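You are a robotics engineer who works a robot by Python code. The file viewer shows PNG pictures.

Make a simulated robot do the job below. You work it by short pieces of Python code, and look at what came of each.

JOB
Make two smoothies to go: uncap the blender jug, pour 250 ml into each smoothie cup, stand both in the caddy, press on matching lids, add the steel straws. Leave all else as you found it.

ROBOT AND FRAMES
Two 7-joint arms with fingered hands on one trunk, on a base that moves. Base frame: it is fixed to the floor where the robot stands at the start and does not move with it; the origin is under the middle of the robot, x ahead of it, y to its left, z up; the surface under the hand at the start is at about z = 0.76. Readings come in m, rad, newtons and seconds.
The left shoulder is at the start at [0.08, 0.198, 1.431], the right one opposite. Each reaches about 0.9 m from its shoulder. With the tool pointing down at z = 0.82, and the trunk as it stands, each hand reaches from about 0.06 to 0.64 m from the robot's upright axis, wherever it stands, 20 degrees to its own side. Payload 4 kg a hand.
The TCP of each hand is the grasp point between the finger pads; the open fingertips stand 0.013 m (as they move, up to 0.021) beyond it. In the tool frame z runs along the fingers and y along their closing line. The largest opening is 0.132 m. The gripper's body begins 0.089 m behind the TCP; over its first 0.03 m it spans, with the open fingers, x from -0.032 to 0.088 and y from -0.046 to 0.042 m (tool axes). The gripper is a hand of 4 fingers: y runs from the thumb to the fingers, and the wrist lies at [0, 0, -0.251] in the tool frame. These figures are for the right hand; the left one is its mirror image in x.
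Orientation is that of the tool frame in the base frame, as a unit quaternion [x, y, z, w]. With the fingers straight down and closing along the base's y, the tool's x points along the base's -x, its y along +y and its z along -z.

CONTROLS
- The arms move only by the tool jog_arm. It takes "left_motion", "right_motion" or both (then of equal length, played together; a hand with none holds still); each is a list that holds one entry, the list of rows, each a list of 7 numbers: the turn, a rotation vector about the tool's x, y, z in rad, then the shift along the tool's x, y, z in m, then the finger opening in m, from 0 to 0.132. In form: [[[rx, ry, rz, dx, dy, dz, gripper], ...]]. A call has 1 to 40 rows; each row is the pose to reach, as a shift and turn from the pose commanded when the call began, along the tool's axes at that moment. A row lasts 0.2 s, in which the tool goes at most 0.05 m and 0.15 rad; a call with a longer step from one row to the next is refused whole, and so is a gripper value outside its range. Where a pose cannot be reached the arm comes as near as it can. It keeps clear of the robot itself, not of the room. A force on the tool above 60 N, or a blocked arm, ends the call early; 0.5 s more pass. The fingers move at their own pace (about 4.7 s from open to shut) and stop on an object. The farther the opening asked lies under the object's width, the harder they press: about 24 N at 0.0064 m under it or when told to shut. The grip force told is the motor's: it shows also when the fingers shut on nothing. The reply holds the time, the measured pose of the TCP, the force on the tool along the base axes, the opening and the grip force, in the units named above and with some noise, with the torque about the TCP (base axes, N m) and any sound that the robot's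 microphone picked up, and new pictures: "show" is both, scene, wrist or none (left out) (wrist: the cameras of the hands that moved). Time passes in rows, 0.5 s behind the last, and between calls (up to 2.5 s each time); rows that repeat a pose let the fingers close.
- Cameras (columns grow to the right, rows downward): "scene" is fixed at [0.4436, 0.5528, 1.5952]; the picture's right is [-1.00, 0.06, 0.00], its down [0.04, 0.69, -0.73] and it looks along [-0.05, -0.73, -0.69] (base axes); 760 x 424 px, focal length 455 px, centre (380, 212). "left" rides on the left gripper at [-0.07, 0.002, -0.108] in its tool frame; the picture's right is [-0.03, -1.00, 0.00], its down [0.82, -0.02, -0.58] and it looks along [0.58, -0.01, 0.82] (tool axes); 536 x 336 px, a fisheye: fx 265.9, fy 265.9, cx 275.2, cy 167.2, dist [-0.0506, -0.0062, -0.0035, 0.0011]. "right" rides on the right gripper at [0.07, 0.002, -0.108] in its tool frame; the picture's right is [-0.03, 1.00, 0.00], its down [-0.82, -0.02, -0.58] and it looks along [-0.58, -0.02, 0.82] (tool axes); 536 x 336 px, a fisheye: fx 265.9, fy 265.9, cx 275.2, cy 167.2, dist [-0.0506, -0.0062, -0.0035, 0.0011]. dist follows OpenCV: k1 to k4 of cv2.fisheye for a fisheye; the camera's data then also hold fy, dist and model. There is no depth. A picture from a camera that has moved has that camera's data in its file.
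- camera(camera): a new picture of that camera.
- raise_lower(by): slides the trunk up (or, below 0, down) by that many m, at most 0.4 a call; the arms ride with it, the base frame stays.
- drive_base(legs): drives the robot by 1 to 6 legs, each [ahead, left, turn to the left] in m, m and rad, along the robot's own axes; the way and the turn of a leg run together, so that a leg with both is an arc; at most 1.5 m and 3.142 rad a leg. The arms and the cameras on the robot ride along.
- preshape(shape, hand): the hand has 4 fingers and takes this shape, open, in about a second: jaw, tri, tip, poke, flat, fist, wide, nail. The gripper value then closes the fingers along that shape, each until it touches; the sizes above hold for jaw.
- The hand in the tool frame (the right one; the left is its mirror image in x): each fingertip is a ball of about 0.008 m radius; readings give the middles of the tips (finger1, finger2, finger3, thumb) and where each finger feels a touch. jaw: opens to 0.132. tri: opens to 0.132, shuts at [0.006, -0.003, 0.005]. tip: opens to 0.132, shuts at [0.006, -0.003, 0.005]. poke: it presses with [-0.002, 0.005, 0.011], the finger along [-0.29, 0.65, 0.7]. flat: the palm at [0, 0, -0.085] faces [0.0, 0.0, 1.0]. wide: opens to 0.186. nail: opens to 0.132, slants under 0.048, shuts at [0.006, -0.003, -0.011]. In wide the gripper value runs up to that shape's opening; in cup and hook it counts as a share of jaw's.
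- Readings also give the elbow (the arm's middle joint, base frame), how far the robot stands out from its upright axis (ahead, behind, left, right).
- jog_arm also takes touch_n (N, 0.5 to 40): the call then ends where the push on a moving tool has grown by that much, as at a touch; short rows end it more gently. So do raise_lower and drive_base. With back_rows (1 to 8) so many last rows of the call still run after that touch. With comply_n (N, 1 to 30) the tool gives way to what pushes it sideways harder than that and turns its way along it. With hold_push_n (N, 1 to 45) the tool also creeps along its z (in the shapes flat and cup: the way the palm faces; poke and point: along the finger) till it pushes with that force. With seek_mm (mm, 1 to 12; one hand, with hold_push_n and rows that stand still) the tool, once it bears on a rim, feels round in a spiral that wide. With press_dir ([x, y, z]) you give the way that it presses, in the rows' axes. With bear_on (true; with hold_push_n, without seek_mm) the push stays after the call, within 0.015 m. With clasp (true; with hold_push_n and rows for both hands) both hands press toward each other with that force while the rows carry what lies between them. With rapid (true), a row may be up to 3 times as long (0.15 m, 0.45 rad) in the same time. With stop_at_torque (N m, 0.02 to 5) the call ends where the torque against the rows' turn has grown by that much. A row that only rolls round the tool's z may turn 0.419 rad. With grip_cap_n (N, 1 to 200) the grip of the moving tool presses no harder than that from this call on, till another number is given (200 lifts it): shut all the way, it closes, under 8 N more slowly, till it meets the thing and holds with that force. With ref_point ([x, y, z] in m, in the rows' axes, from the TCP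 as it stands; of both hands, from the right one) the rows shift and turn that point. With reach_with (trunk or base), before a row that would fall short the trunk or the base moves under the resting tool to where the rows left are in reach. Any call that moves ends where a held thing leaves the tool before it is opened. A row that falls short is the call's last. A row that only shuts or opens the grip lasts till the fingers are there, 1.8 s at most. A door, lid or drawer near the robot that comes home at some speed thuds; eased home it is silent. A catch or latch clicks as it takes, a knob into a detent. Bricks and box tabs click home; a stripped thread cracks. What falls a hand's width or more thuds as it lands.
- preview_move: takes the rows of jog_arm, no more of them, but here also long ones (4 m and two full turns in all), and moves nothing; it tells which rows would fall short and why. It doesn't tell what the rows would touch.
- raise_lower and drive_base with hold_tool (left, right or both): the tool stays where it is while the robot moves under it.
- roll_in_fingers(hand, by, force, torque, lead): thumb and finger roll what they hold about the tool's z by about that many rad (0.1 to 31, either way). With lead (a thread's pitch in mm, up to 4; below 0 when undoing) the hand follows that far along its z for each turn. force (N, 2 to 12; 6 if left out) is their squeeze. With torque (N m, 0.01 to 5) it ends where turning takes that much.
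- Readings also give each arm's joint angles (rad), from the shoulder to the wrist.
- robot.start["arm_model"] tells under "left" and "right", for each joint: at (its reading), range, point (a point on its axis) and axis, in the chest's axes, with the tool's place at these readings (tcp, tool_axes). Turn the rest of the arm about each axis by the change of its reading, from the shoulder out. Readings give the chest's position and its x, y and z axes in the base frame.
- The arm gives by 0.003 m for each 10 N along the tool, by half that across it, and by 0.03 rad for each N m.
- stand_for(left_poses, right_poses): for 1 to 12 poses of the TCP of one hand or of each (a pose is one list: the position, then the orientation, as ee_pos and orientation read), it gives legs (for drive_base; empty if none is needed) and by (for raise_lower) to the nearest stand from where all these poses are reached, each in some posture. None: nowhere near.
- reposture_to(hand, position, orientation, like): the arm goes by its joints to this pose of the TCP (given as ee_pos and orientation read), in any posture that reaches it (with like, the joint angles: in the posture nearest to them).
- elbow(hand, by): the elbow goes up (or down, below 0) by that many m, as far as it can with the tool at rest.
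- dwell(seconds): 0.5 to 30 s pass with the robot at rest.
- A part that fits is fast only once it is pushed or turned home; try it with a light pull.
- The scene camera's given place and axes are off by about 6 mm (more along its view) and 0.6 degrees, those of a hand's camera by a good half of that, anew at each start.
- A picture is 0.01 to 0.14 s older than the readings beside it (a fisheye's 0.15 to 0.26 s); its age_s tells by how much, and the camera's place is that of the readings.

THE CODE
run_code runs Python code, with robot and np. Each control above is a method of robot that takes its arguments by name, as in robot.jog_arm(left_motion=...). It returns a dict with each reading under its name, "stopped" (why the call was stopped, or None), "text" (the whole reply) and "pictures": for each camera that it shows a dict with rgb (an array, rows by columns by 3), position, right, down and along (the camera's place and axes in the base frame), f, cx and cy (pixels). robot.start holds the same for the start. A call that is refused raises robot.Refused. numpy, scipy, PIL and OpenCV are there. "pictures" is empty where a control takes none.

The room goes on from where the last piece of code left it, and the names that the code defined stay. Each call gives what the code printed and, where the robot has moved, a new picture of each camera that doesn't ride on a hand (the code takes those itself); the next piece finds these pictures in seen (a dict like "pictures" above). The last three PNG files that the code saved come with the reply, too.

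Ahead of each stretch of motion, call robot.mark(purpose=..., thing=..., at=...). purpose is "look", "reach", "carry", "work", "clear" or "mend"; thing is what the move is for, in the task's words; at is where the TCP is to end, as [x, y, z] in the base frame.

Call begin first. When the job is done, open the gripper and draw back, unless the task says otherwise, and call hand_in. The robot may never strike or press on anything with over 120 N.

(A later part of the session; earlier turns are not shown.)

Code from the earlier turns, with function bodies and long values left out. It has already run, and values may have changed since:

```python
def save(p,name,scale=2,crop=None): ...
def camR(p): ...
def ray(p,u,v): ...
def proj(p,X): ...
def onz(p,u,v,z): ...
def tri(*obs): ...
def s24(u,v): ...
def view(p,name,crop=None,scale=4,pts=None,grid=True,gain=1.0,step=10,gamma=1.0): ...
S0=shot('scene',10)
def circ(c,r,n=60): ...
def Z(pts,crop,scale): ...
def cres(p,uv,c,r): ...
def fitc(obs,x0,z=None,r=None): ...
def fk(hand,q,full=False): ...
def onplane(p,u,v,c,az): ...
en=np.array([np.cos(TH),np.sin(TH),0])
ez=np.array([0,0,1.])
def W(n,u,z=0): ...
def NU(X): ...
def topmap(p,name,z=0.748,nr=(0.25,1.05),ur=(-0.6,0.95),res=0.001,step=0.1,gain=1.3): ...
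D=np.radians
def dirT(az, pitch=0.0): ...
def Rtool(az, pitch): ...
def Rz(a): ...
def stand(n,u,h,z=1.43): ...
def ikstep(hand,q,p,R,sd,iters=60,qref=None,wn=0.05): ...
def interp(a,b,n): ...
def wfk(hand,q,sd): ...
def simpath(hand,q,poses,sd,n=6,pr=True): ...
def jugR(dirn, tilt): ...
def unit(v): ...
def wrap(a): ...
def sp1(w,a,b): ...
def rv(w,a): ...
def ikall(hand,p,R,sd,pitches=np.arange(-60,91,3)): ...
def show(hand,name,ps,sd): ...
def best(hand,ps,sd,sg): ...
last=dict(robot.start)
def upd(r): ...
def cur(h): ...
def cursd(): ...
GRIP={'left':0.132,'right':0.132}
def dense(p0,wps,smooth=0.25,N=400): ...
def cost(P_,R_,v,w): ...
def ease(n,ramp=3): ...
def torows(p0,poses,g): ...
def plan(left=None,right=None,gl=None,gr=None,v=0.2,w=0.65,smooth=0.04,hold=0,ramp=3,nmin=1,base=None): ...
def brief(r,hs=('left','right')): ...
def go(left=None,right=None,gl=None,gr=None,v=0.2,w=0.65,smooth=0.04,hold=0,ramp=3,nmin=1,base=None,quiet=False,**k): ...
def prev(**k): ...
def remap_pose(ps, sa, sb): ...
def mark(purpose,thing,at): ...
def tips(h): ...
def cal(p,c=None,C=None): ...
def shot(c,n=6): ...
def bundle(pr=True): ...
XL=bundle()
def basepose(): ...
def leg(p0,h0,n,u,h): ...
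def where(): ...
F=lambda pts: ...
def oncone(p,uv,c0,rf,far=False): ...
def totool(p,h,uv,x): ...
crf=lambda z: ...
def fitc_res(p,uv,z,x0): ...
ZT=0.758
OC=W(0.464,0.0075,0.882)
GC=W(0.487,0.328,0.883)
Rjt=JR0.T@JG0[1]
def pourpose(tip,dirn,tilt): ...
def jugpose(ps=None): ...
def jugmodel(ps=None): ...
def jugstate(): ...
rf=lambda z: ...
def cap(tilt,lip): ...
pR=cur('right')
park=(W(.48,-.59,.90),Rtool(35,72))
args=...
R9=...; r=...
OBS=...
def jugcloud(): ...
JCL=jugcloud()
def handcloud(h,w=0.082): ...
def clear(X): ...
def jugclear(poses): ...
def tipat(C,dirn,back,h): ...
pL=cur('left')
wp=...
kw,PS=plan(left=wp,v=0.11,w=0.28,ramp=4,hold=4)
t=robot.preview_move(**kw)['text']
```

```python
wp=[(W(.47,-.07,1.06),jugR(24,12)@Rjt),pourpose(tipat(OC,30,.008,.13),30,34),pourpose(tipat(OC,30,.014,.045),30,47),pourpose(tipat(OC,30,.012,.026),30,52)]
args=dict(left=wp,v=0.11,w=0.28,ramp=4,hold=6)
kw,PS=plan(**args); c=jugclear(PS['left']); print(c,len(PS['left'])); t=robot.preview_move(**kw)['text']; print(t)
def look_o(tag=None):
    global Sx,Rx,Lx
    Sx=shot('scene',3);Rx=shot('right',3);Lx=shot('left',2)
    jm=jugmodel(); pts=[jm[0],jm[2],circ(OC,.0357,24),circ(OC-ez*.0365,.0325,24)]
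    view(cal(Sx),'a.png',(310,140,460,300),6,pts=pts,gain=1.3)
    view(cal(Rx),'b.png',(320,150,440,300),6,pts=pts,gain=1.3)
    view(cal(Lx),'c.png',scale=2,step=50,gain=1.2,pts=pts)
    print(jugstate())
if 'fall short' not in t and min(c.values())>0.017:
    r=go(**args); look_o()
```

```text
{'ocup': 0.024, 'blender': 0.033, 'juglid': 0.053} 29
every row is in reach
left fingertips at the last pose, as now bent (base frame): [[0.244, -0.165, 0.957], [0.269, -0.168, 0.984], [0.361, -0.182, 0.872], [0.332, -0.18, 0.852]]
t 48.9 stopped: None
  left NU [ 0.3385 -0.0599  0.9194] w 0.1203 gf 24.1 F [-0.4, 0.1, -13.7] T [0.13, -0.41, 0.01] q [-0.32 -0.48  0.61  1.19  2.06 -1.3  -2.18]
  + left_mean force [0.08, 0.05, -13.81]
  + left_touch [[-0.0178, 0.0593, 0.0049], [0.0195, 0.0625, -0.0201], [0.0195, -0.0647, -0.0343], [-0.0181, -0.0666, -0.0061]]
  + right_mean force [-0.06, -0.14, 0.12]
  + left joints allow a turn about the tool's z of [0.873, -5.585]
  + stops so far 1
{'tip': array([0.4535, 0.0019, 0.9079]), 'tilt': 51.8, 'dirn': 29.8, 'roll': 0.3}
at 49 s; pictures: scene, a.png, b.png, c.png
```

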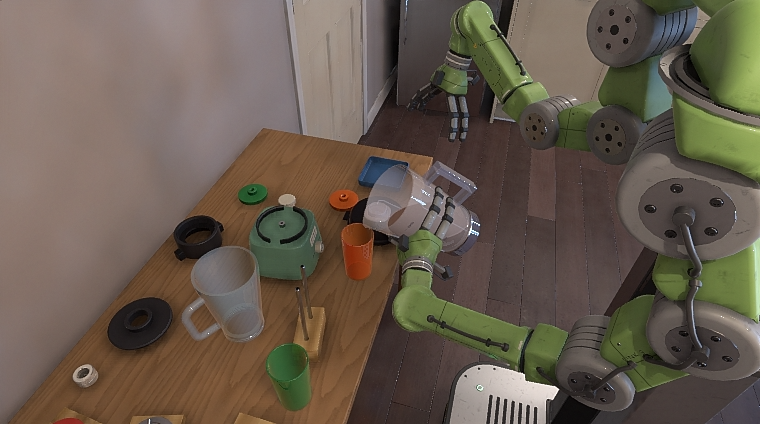

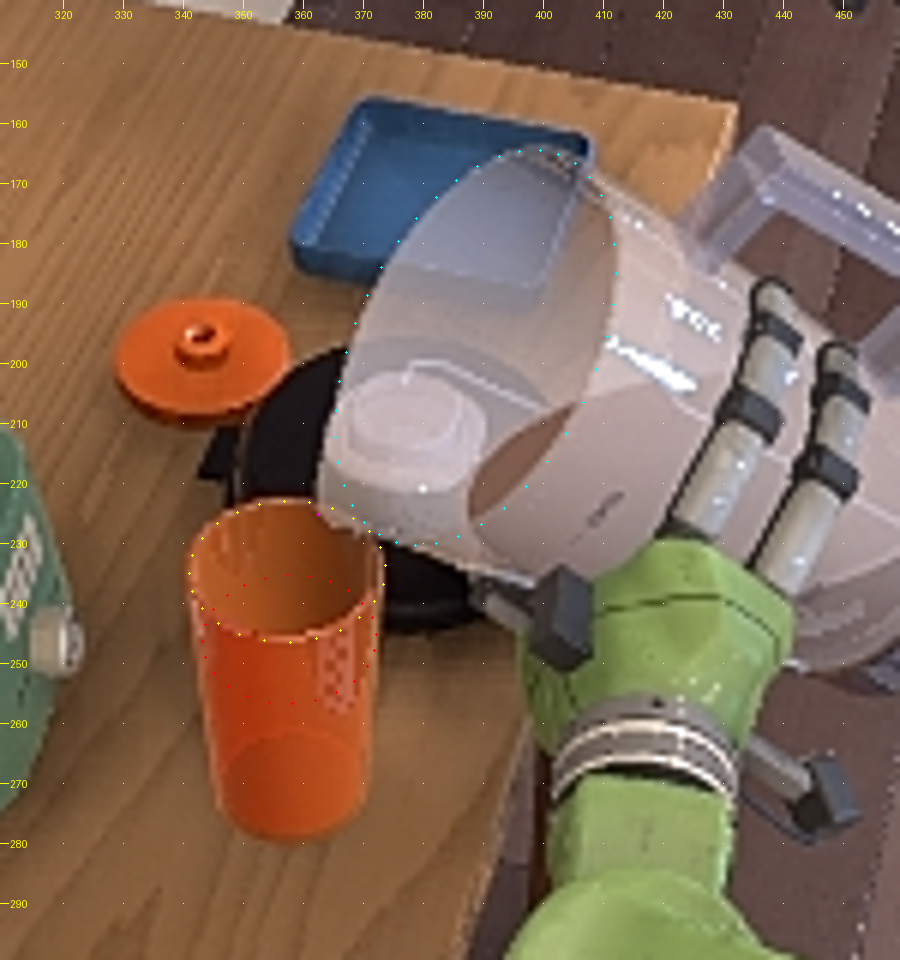

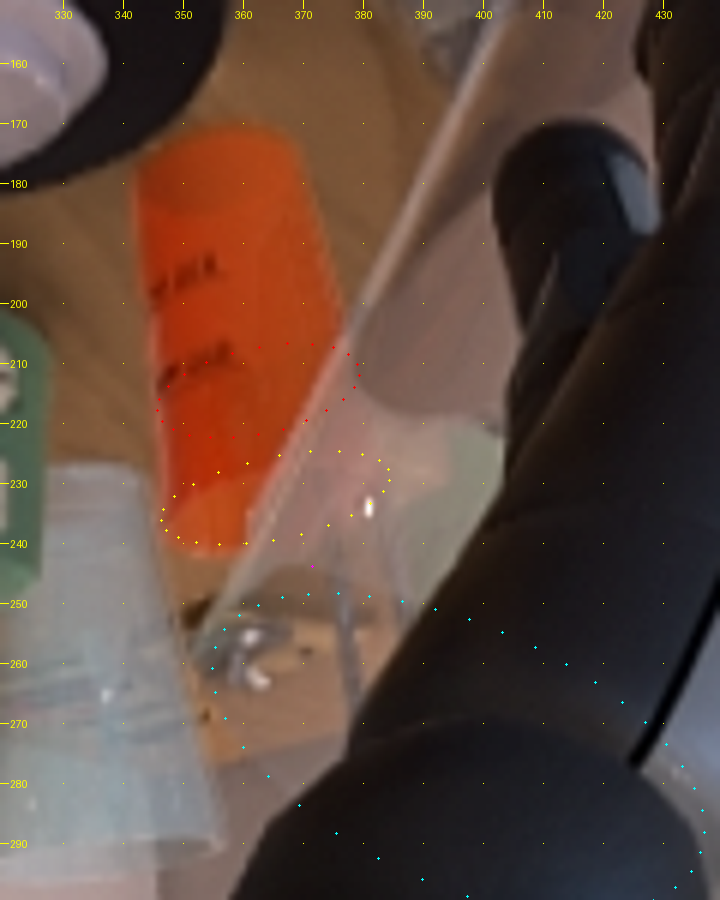

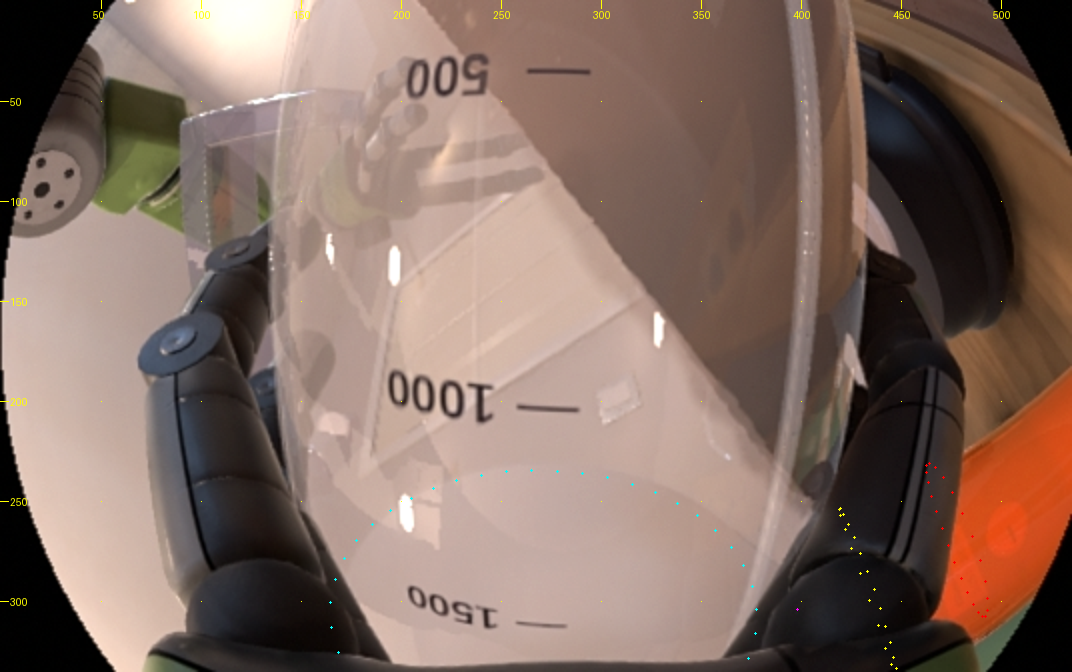

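```python
CMD=wp[-1]
def tilt_to(C,dirn,tilt,rate,back=.012,h=.02,hold=0,ramp=1):
    global CMD
    tg=pourpose(tipat(C,dirn,back,h),dirn,tilt)
    r=go(left=[tg],base={'left':CMD},v=0.05,w=D(rate),ramp=ramp,hold=hold,quiet=True,show='scene'); CMD=tg
    print('t',r['t'],r['stopped'],r.get('heard'),'F',r['left_ft_force'],r.get('left_mean force'),'T',r['left_wrist_torque'],jugstate())
    return r
mark('work','pour smoothie into the orange cup',pourpose(tipat(OC,30,.012,.02),30,68)[0])
r=tilt_to(OC,30,61,6)
look_o()
```

```text
t 51.0 None None F [0.4, 0.2, -13.4] None T [0.13, -0.44, -0.01] {'tip': array([0.4547, 0.0021, 0.9026]), 'tilt': 60.85, 'dirn': 30.0, 'roll': 0.1}
{'tip': array([0.4547, 0.0021, 0.9026]), 'tilt': 60.85, 'dirn': 30.0, 'roll': 0.1}
at 52 s; pictures: scene, a.png, b.png, c.png
```

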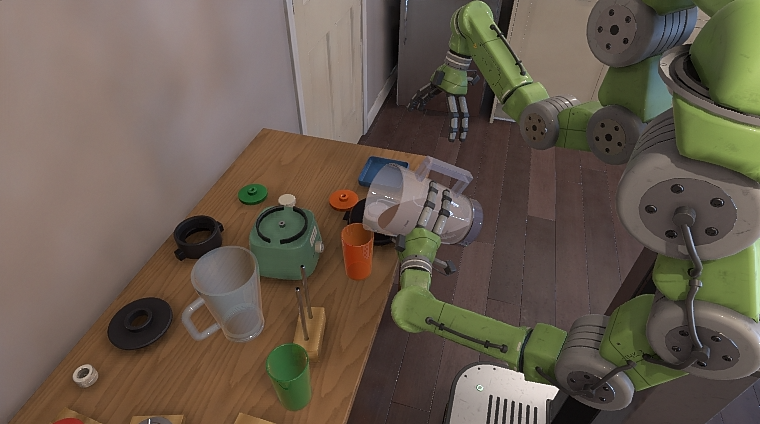

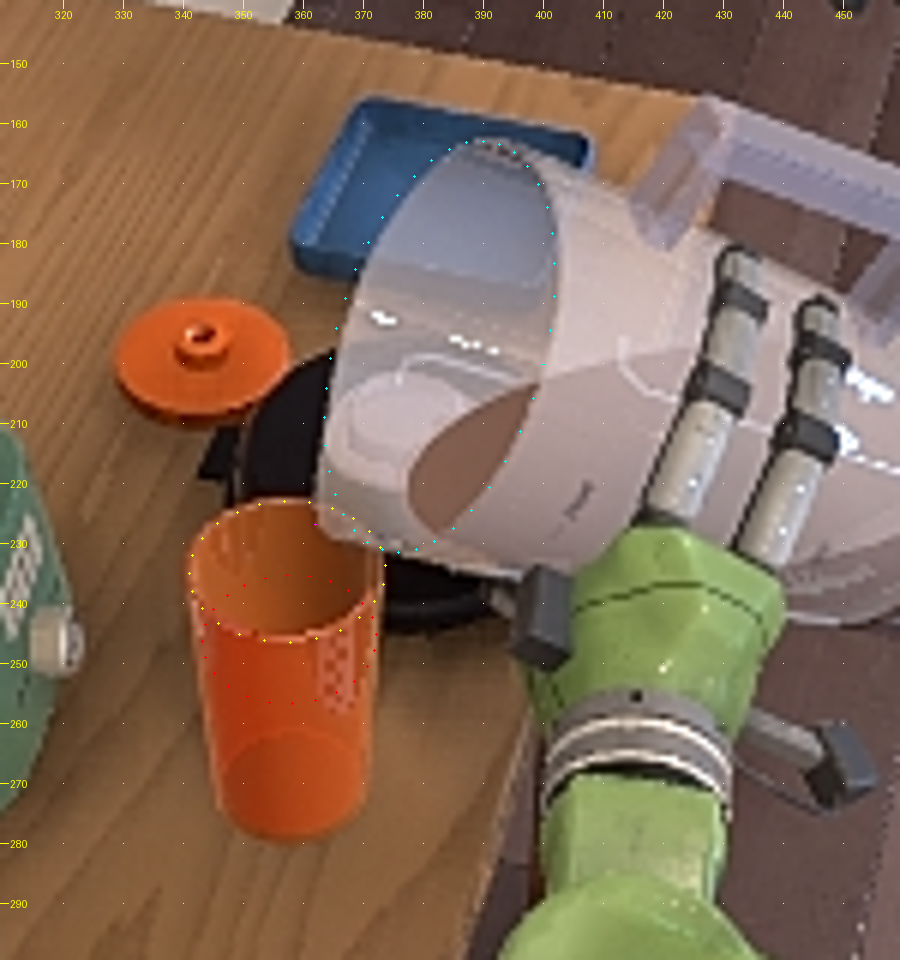

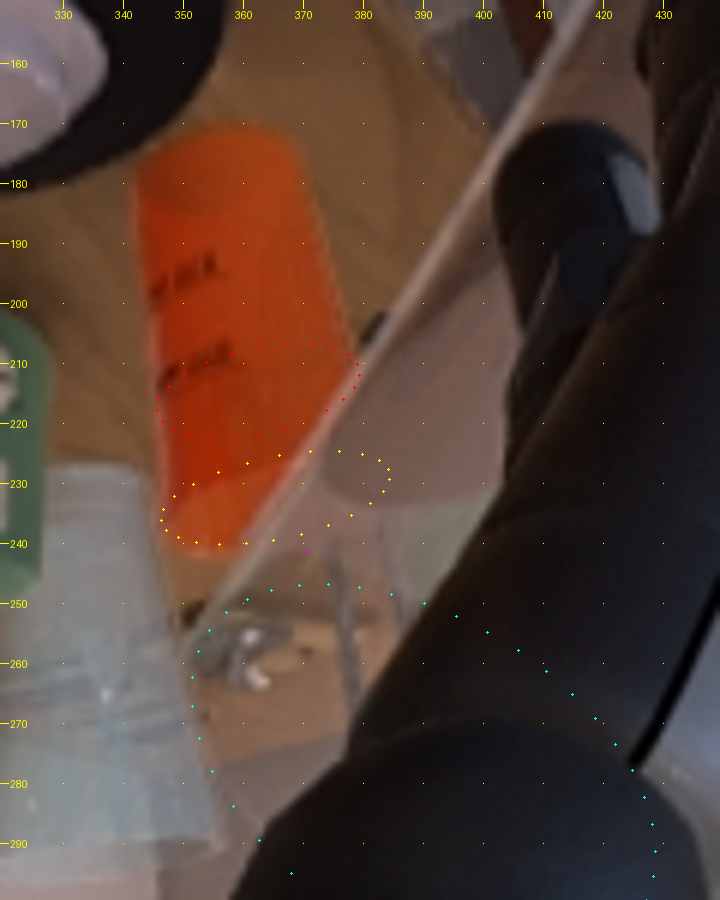

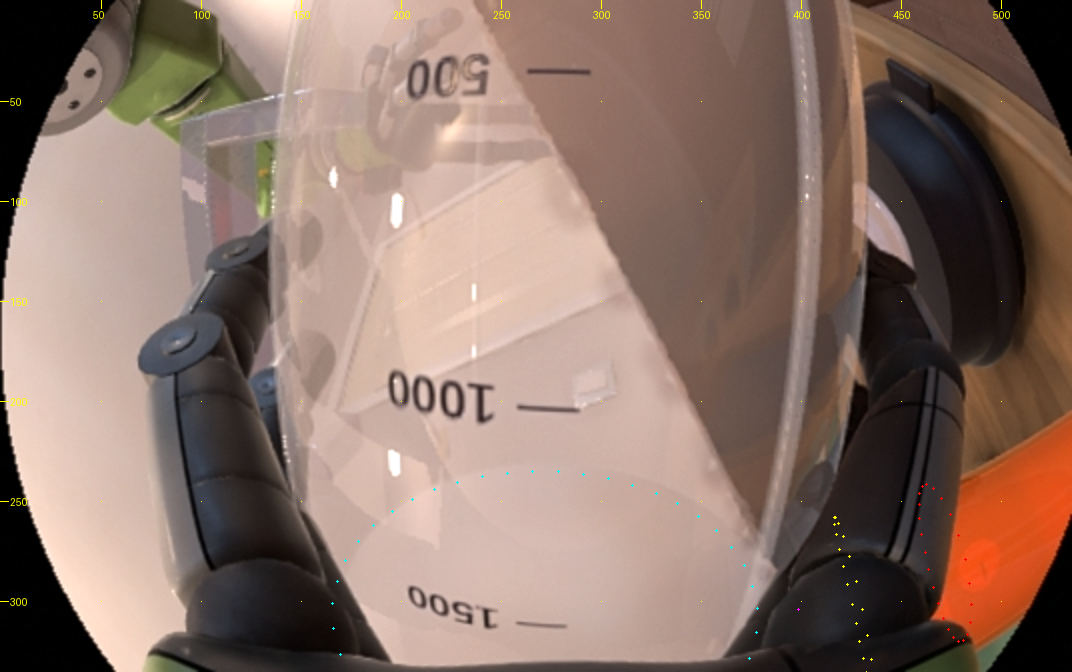

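```python
r=tilt_to(OC,30,67,3,back=.008)
Sa=r['pictures']['scene']; Sa['cam']='scene'
look_o(); view(cal(Sa),'c.png',(330,190,410,290),8,gain=1.3)
```

```text
t 54.0 None None F [0.2, -0.1, -13.4] None T [0.13, -0.36, 0.0] {'tip': array([0.4583, 0.0029, 0.9014]), 'tilt': 66.86, 'dirn': 29.8, 'roll': 0.3}
{'tip': array([0.4583, 0.0029, 0.9014]), 'tilt': 66.86, 'dirn': 29.8, 'roll': 0.3}
at 57 s; pictures: scene, a.png, b.png, c.png
```

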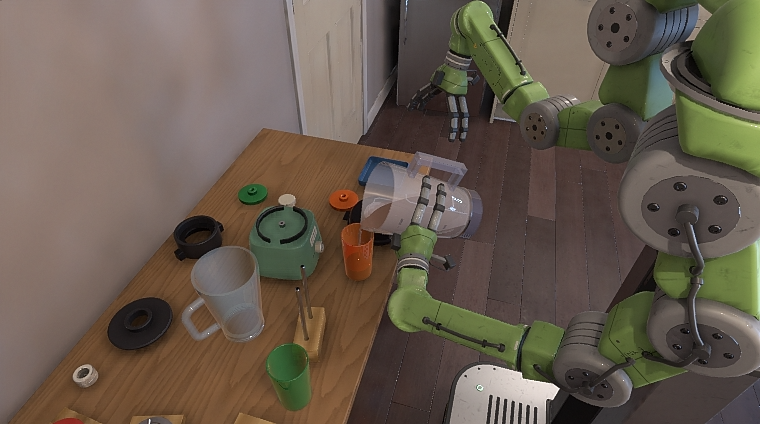

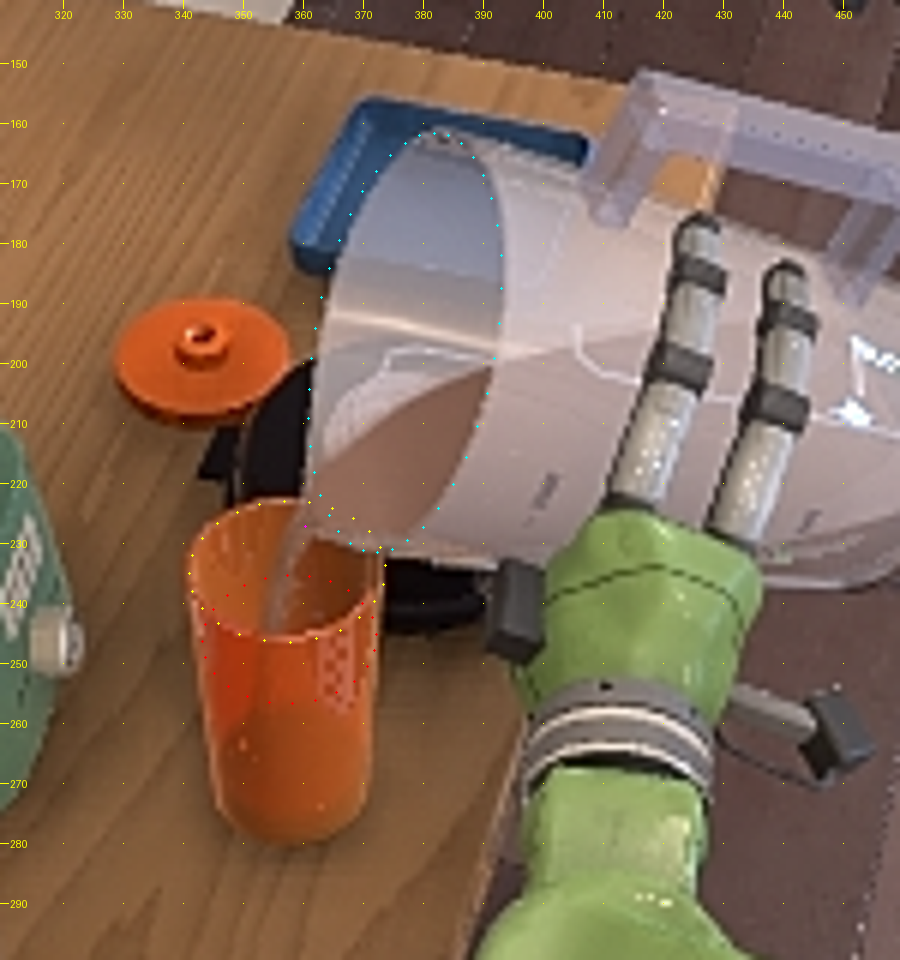

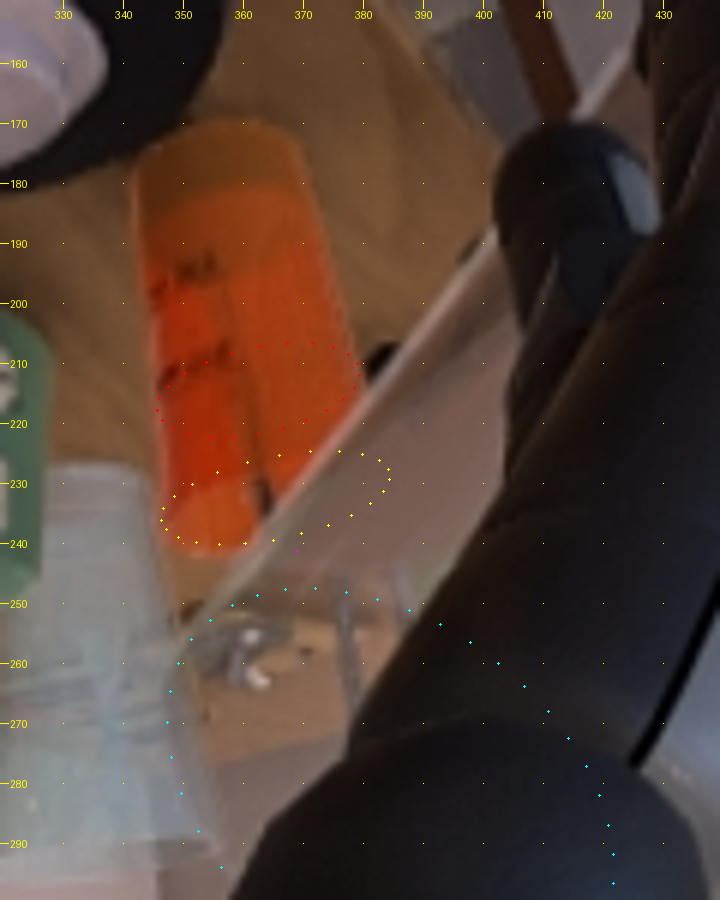

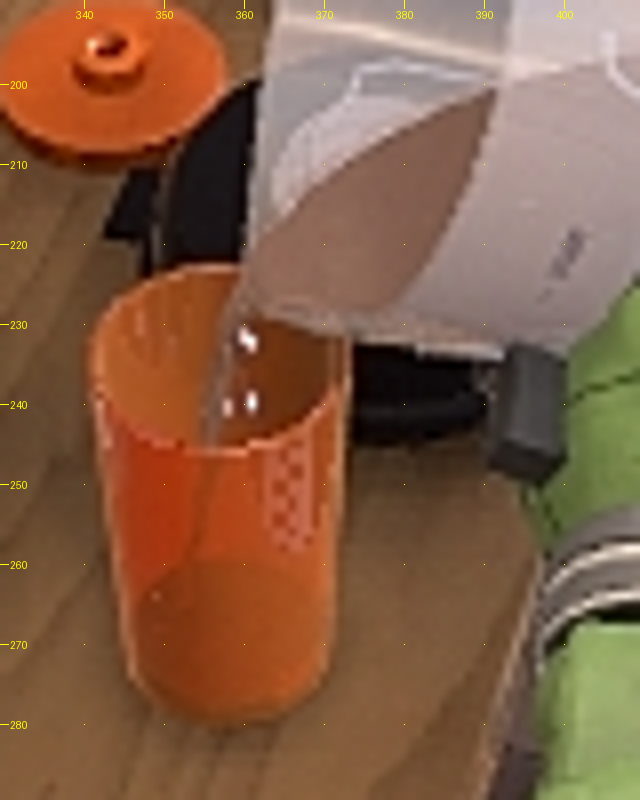

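```python
from scipy.ndimage import map_coordinates, gaussian_filter1d
VP=np.polyfit([.762,.814,.8455],[0,150,250],2)
def profile(p,C,azs,off=(0,0),z0=.768,z1=.858):
    zs=np.arange(z0,z1,.0005); pc=cal(p); o=[]
    for az in azs:
        X=np.c_[np.tile(C[:2],(len(zs),1)),zs]+(0.0275+(zs-.762)*.055)[:,None]*dirT(az); uv=proj(pc,X)+off
        o.append([map_coordinates(p['rgb'][...,k].astype(float),[uv[:,1],uv[:,0]],order=1) for k in range(3)])
    return zs,np.mean(o,0)
def level_o(p):
    zs,c=profile(p,OC,np.arange(212,242,3),(0,1.8)); g=gaussian_filter1d(c[0],3,order=1); g[zs>.853]=0; i=g.argmax()
    return float(np.polyval(VP,zs[i])),float(g[i])
def pour_step(C,dirn,tilts,back=.008,h=.02):
    global CMD
    poses=[pourpose(tipat(C,dirn,back,h),dirn,t) for t in tilts]
    r=upd(robot.jog_arm(left_motion=[torows(CMD,poses,[GRIP['left']]*len(poses))],right_motion=[[[0,0,0,0,0,0,GRIP['right']]]*len(poses)],show='wrist')); CMD=poses[-1]
    p=r['pictures']['right']; p['cam']='right'; return r,p
test=level_o(Rx); print('self test',test)
tilt=67.; H=[]; PICS=[]; wait=0
try:
  if 40<test[0]<95:
    dt_=0.0
    for it in range(16):
        r,p=pour_step(OC,30,[tilt+dt_/2,tilt+dt_]); tilt+=dt_; PICS.append(p)
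        V,g=level_o(p); tp=r['t']-p['age_s']; Fm=r.get('left_mean force',r['left_ft_force'])[2]; Vf=(13.82+Fm)/9.81/1.05*1000
        H.append((tp,tilt,V,g,Vf))
        rate=(V-H[-2][2])/(tp-H[-2][0]) if it else 22.
        print('t %.2f tilt %.2f V %.0f g %.2f Vf %.0f rate %.1f'%(tp,tilt,V,g,Vf,rate),r['stopped'])
        if r['stopped'] or g<0.45*test[1] or rate<-3 or V<test[0]-10 or (it>=2 and np.mean([x[4] for x in H[-3:]])>285): break
        left_=246-V-rate*0.95
        if left_<rate*1.0:
            wait=int(np.clip(round(left_/max(rate,1)/0.2),0,5)); break
        want=np.clip((250-V)/3.5,10,26)
        dt_=float(np.clip((want-rate)*0.06+rate/50,0,0.9))
finally:
    r,p=pour_step(OC,30,[tilt]*wait+[tilt-2,tilt-5,tilt-8,tilt-10,tilt-11]+[tilt-11]*5)
    print('end',r['t'],wait,level_o(p),r.get('left_mean force'))
look_o()
```

```text
self test (59.74187156821329, 1.611742894811107)
t 59.68 tilt 67.00 V 121 g 1.90 Vf 119 rate 22.0 None
t 60.78 tilt 67.68 V 129 g 1.82 Vf 89 rate 6.8 None
t 61.88 tilt 68.58 V 141 g 2.00 Vf 167 rate 11.0 None
t 62.98 tilt 69.48 V 159 g 1.81 Vf 99 rate 16.7 None
t 63.99 tilt 70.37 V 181 g 2.00 Vf 128 rate 21.8 None
t 64.95 tilt 70.68 V 206 g 2.52 Vf 206 rate 26.2 None
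end 68.3 3 (241.811706257787, 3.0899173859752476) [0.21, -0.24, -11.87]
{'tip': array([0.4576, 0.003 , 0.9002]), 'tilt': 60.0, 'dirn': 29.9, 'roll': 0.0}
at 70 s; pictures: scene, a.png, b.png, c.png
```

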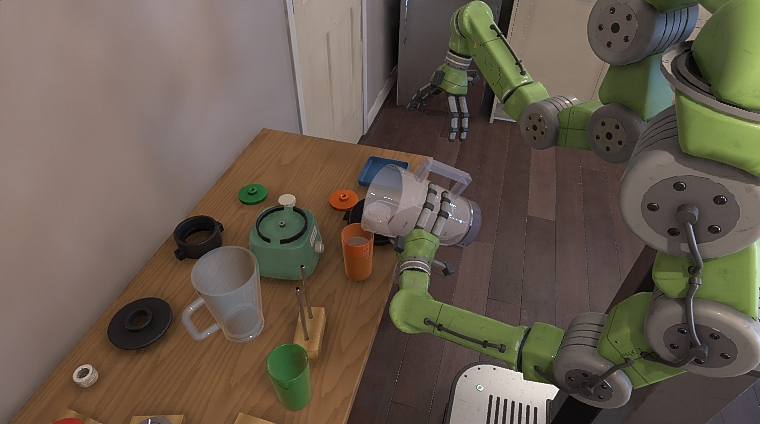

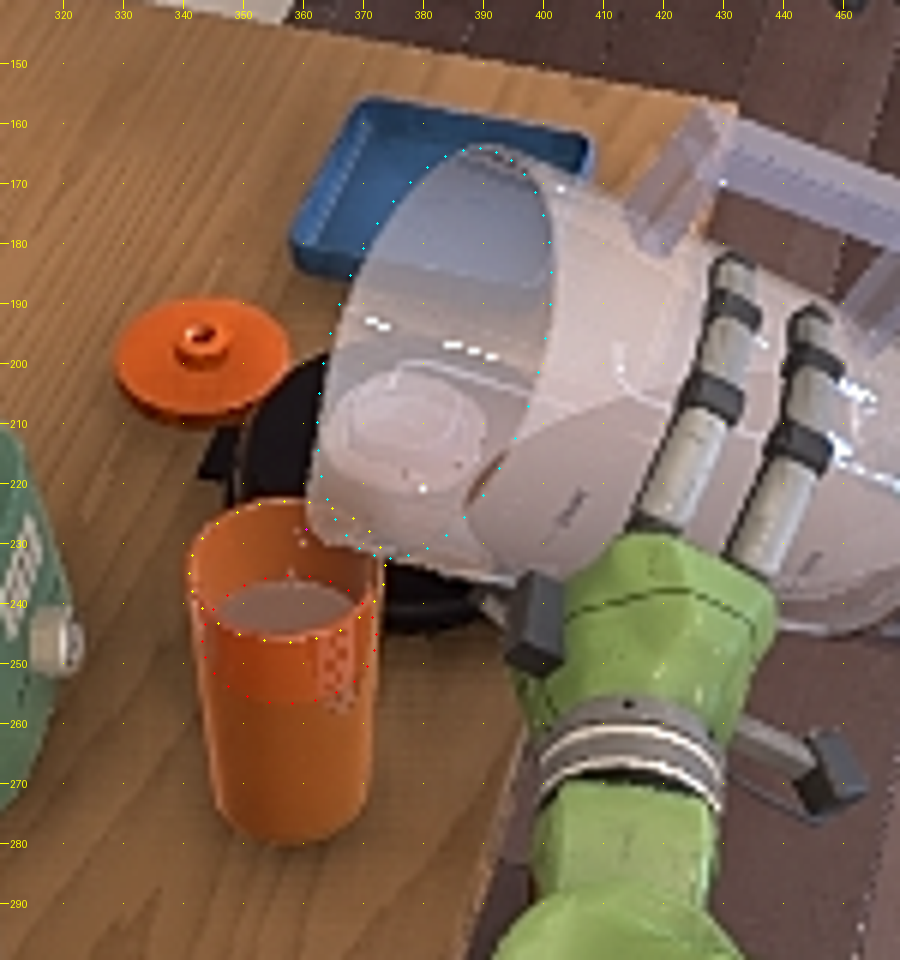

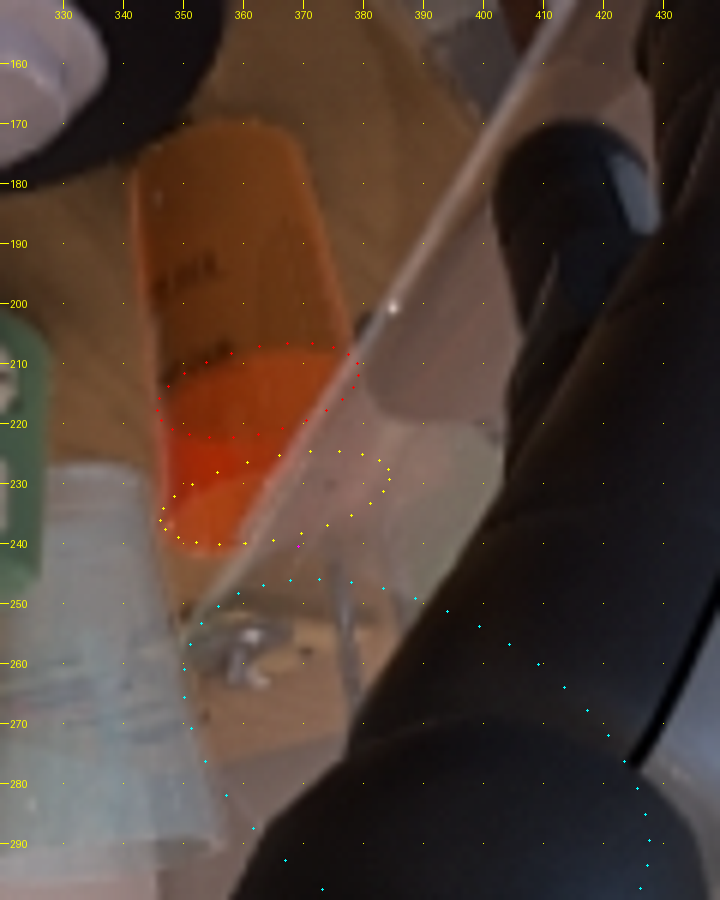

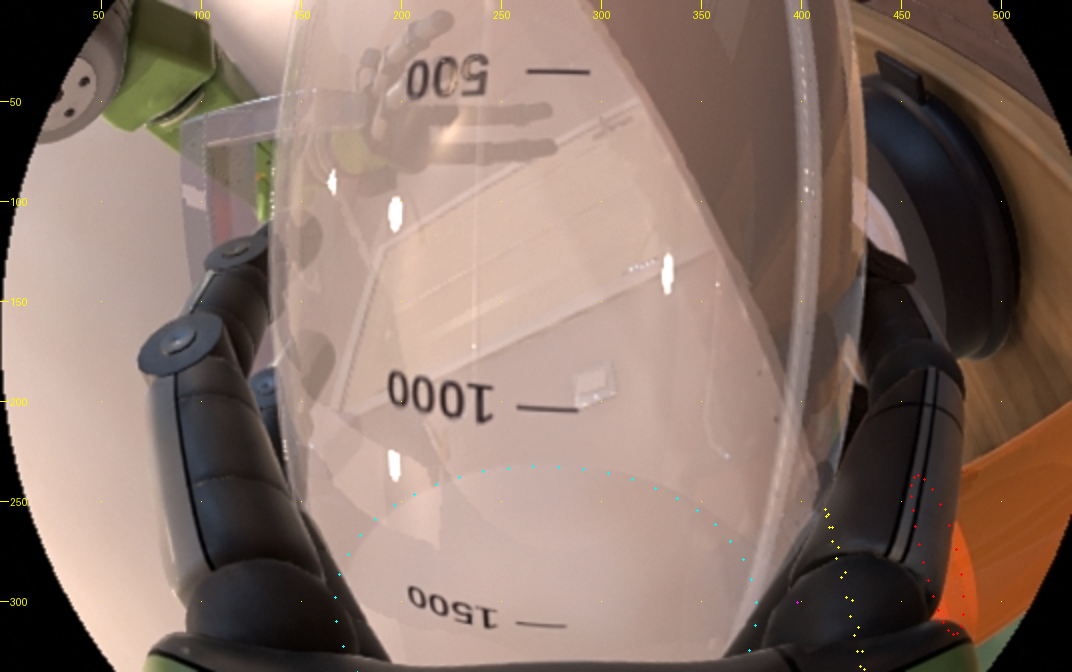

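```python
Ro=shot('right',8);So=shot('scene',8)
print(level_o(Ro))
a=np.concatenate([R9['rgb'][165:245,335:385],Ro['rgb'][165:245,335:385]],1); view(a,'a.png',scale=12,grid=False,gain=1.5)
a=np.concatenate([S0['rgb'][215:285,335:380],So['rgb'][215:285,335:380]],1); view(a,'b.png',scale=13,grid=False,gain=1.5)
# text-free right end of the line: compare line centre in the empty cup and level edge in the filled one
for p in (PICS[0],PICS[1],Ro):
    zs,c=profile(p,OC,np.arange(258,285,3),(0,1.8),z0=.80); 
    print(np.round(c[0][::4]).astype(int))
print(np.round(zs[::4]*1000).astype(int))
zs,c=profile(So,OC,np.arange(-85,-55,3),z0=.83,z1=.86); print(np.round(zs[::2]*1000).astype(int)); print(c[2][::2].round().astype(int))
zs,c=profile(S0,OC,np.arange(-105,-55,3),z0=.83,z1=.86); print(c[0][::2].round().astype(int))
```

```text
(245.08181439316408, 2.405187293522838)
[ 78  82  82  78  76  77  81  85  92  97  99  99  99 100 102 106 114 119 116 108 103 101 106 113 118 122 123 123 123]
[ 69  69  68  67  67  67  69  73  77  81  83  86  88  88  90  92  99 104 102  96  93  93  97 103 109 114 115 115 114]
[ 76  75  72  67  63  61  63  67  72  75  77  77  77  77  77  76  76  74  69  63  60  64  77  88  97 103 104 105 105]
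[800 802 804 806 808 810 812 814 816 818 820 822 824 826 828 830 832 834 836 838 840 842 844 846 848 850 852 854 856]
[830 831 832 833 834 835 836 837 838 839 840 841 842 843 844 845 846 847 848 849 850 851 852 853 854 855 856 857 858 859 860]
[58 58 58 58 58 58 58 57 58 60 62 63 56 48 41 36 31 26 24 24 23 23 23 23 22 22 22 22 22 22 22]
[131 132 132 132 132 132 132 132 132 132 131 130 127 125 123 122 123 124 125 127 128 129 130 132 133 134 135 135 135 135 135]
at 70 s; pictures: a.png, b.png
```

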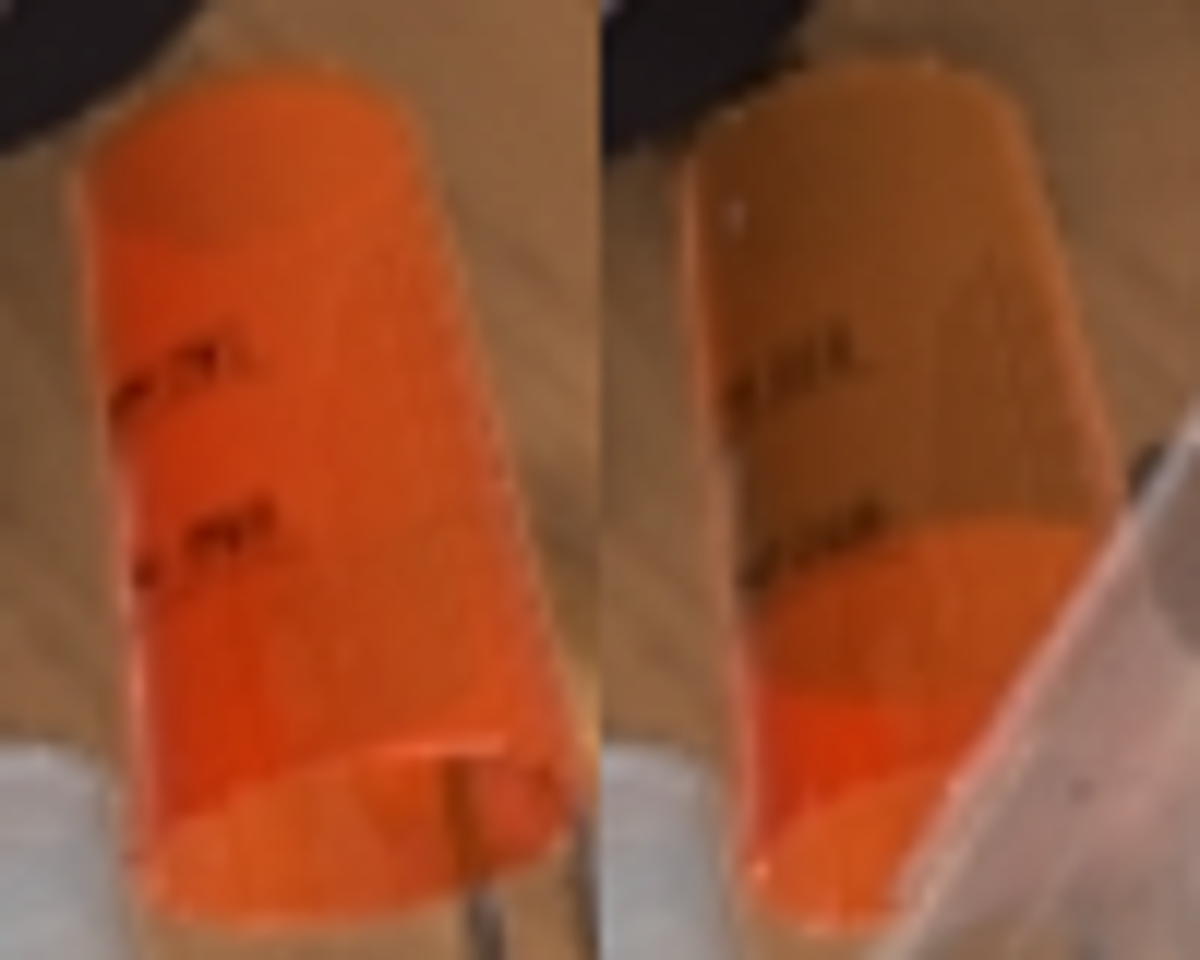

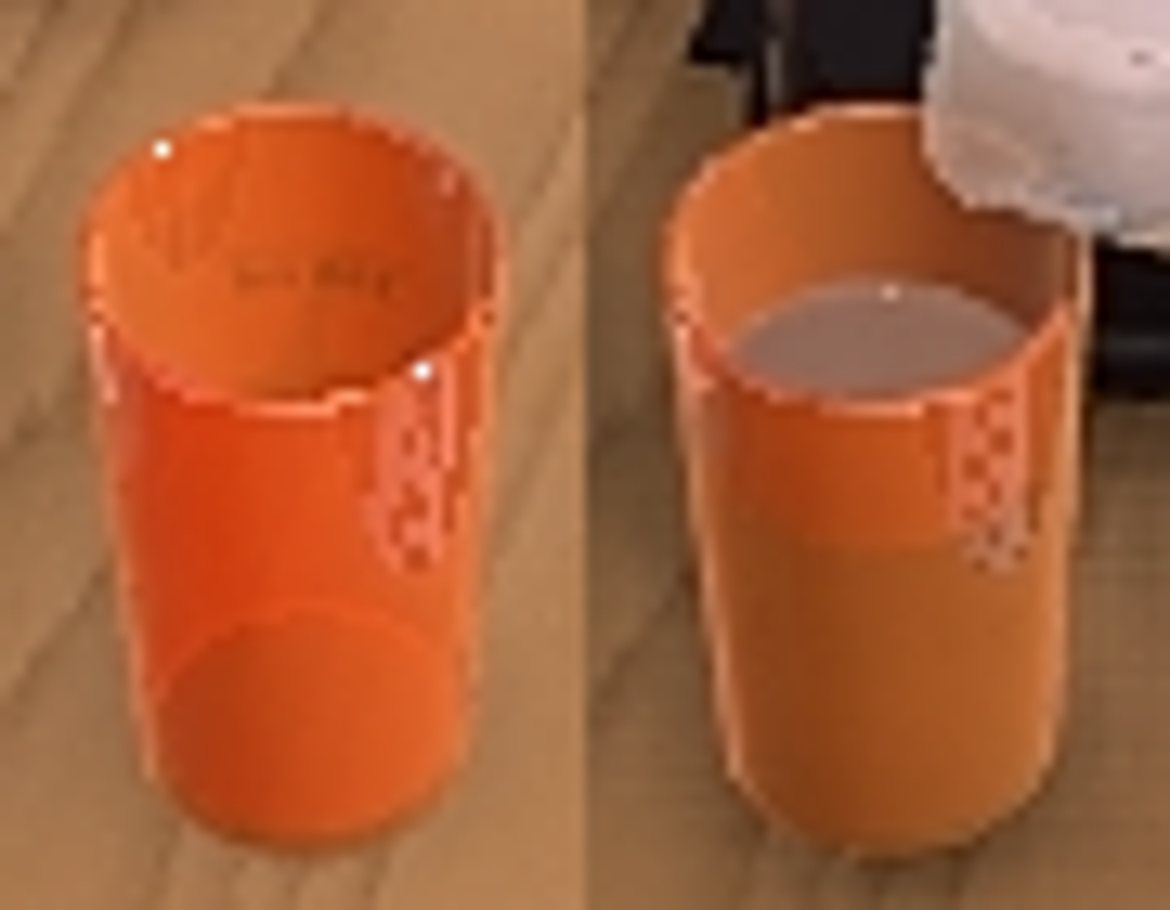

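```python
wp=[pourpose(W(.43,-.01,.935),25,52),pourpose(W(.375,-.05,.965),10,45)]
args=dict(left=wp,v=0.10,w=0.3,ramp=3)
kw,PS=plan(**args); c=jugclear(PS['left']); print(c,len(PS['left'])); t=robot.preview_move(**kw)['text']; print(t)
dv=W(.03,.495)-cursd()[0]*[1,1,0]
print(jugclear([(wp[-1][0]+dv*s,wp[-1][1]) for s in np.linspace(0,1,20)]))
pR=cur('right'); cl=[clear(pR[0]+dv*s+handcloud('right',.093)@pR[1].T) for s in np.linspace(0,1,20)]; print({k:round(min(c_[k] for c_ in cl),3) for k in cl[0]})
if 'fall short' not in t and min(c.values())>0.015:
    mark('carry','blender jug to the green cup',pourpose(tipat(GC,-10,.008,.02),-10,65)[0])
    r=go(**args)
    if not r['stopped']:
        lg=leg(cursd()[0][:2],basepose()[1],0.03,0.495,0); print(lg)
        r=upd(robot.drive_base(legs=[lg])); brief(r); where()
        L10=shot('left',3);R10=shot('right');S10=shot('scene')
        pts=jugmodel()+[circ(OC,.0357),circ(GC,.0357),np.array([XL['straw1'],XL['straw2']])]
        view(cal(L10),'a.png',scale=2.5,step=50,gain=1.2,pts=pts);view(cal(R10),'b.png',scale=2.5,step=50,gain=1.2,pts=pts)
```

```text
{'ocup': 0.021} 11
every row is in reach
left fingertips at the last pose, as now bent (base frame): [[0.154, -0.122, 0.991], [0.172, -0.134, 1.02], [0.268, -0.18, 0.921], [0.243, -0.167, 0.896]]
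{}
{'ocup': np.float64(0.069), 'gcup': np.float64(0.183), 'straw1': np.float64(0.128), 'straw2': np.float64(0.136), 'blender': np.float64(0.083), 'jar': np.float64(0.156), 'juglid': np.float64(0.145), 'knob': np.float64(0.121), 'caddy1': np.float64(0.297), 'caddy2': np.float64(0.393), 'table': np.float64(0.193)}
t 72.2 stopped: None
  left NU [ 0.2458 -0.0693  0.9614] w 0.1197 gf 23.6 F [0.1, -0.4, -11.2] T [-0.05, -0.4, -0.02] q [-0.36 -0.57  0.69  1.35  2.05 -1.66 -1.99]
  + left_touch [[-0.0183, 0.0604, 0.0038], [0.0197, 0.0627, -0.0199], [0.0203, -0.0645, -0.0344], [-0.0182, -0.0667, -0.0054]]
  + left joints allow a turn about the tool's z of [1.047, -5.236]
  + stops so far 1
[0.06480765057558918, 0.42014307401708195, 0.007419869680997504]
t 75.4 stopped: None
  left NU [0.3139 0.3618 0.961 ] w 0.1197 gf 24.0 F [0.5, 0.5, -11.8] T [-0.05, -0.37, 0.0] q [-0.36 -0.57  0.69  1.35  2.05 -1.66 -1.99]
  right NU [0.4358 0.0862 0.9704] w 0.1536 gf 0.1 F [0.1, -0.2, 0.1] T [0.02, 0.0, -0.01] q [ 0.79 -0.33  1.25  1.1   1.52 -2.72 -1.9 ]
  + left_touch [[-0.0183, 0.0606, 0.0047], [0.0203, 0.0626, -0.0196], [0.0193, -0.0642, -0.0344], [-0.0181, -0.0671, -0.006]]
  + stops so far 1
chest NU [0.03   0.5052 1.3431] heading -0.2 [0.1913, 0.4648, -0.34]
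at 75 s; pictures: scene, a.png, b.png
```

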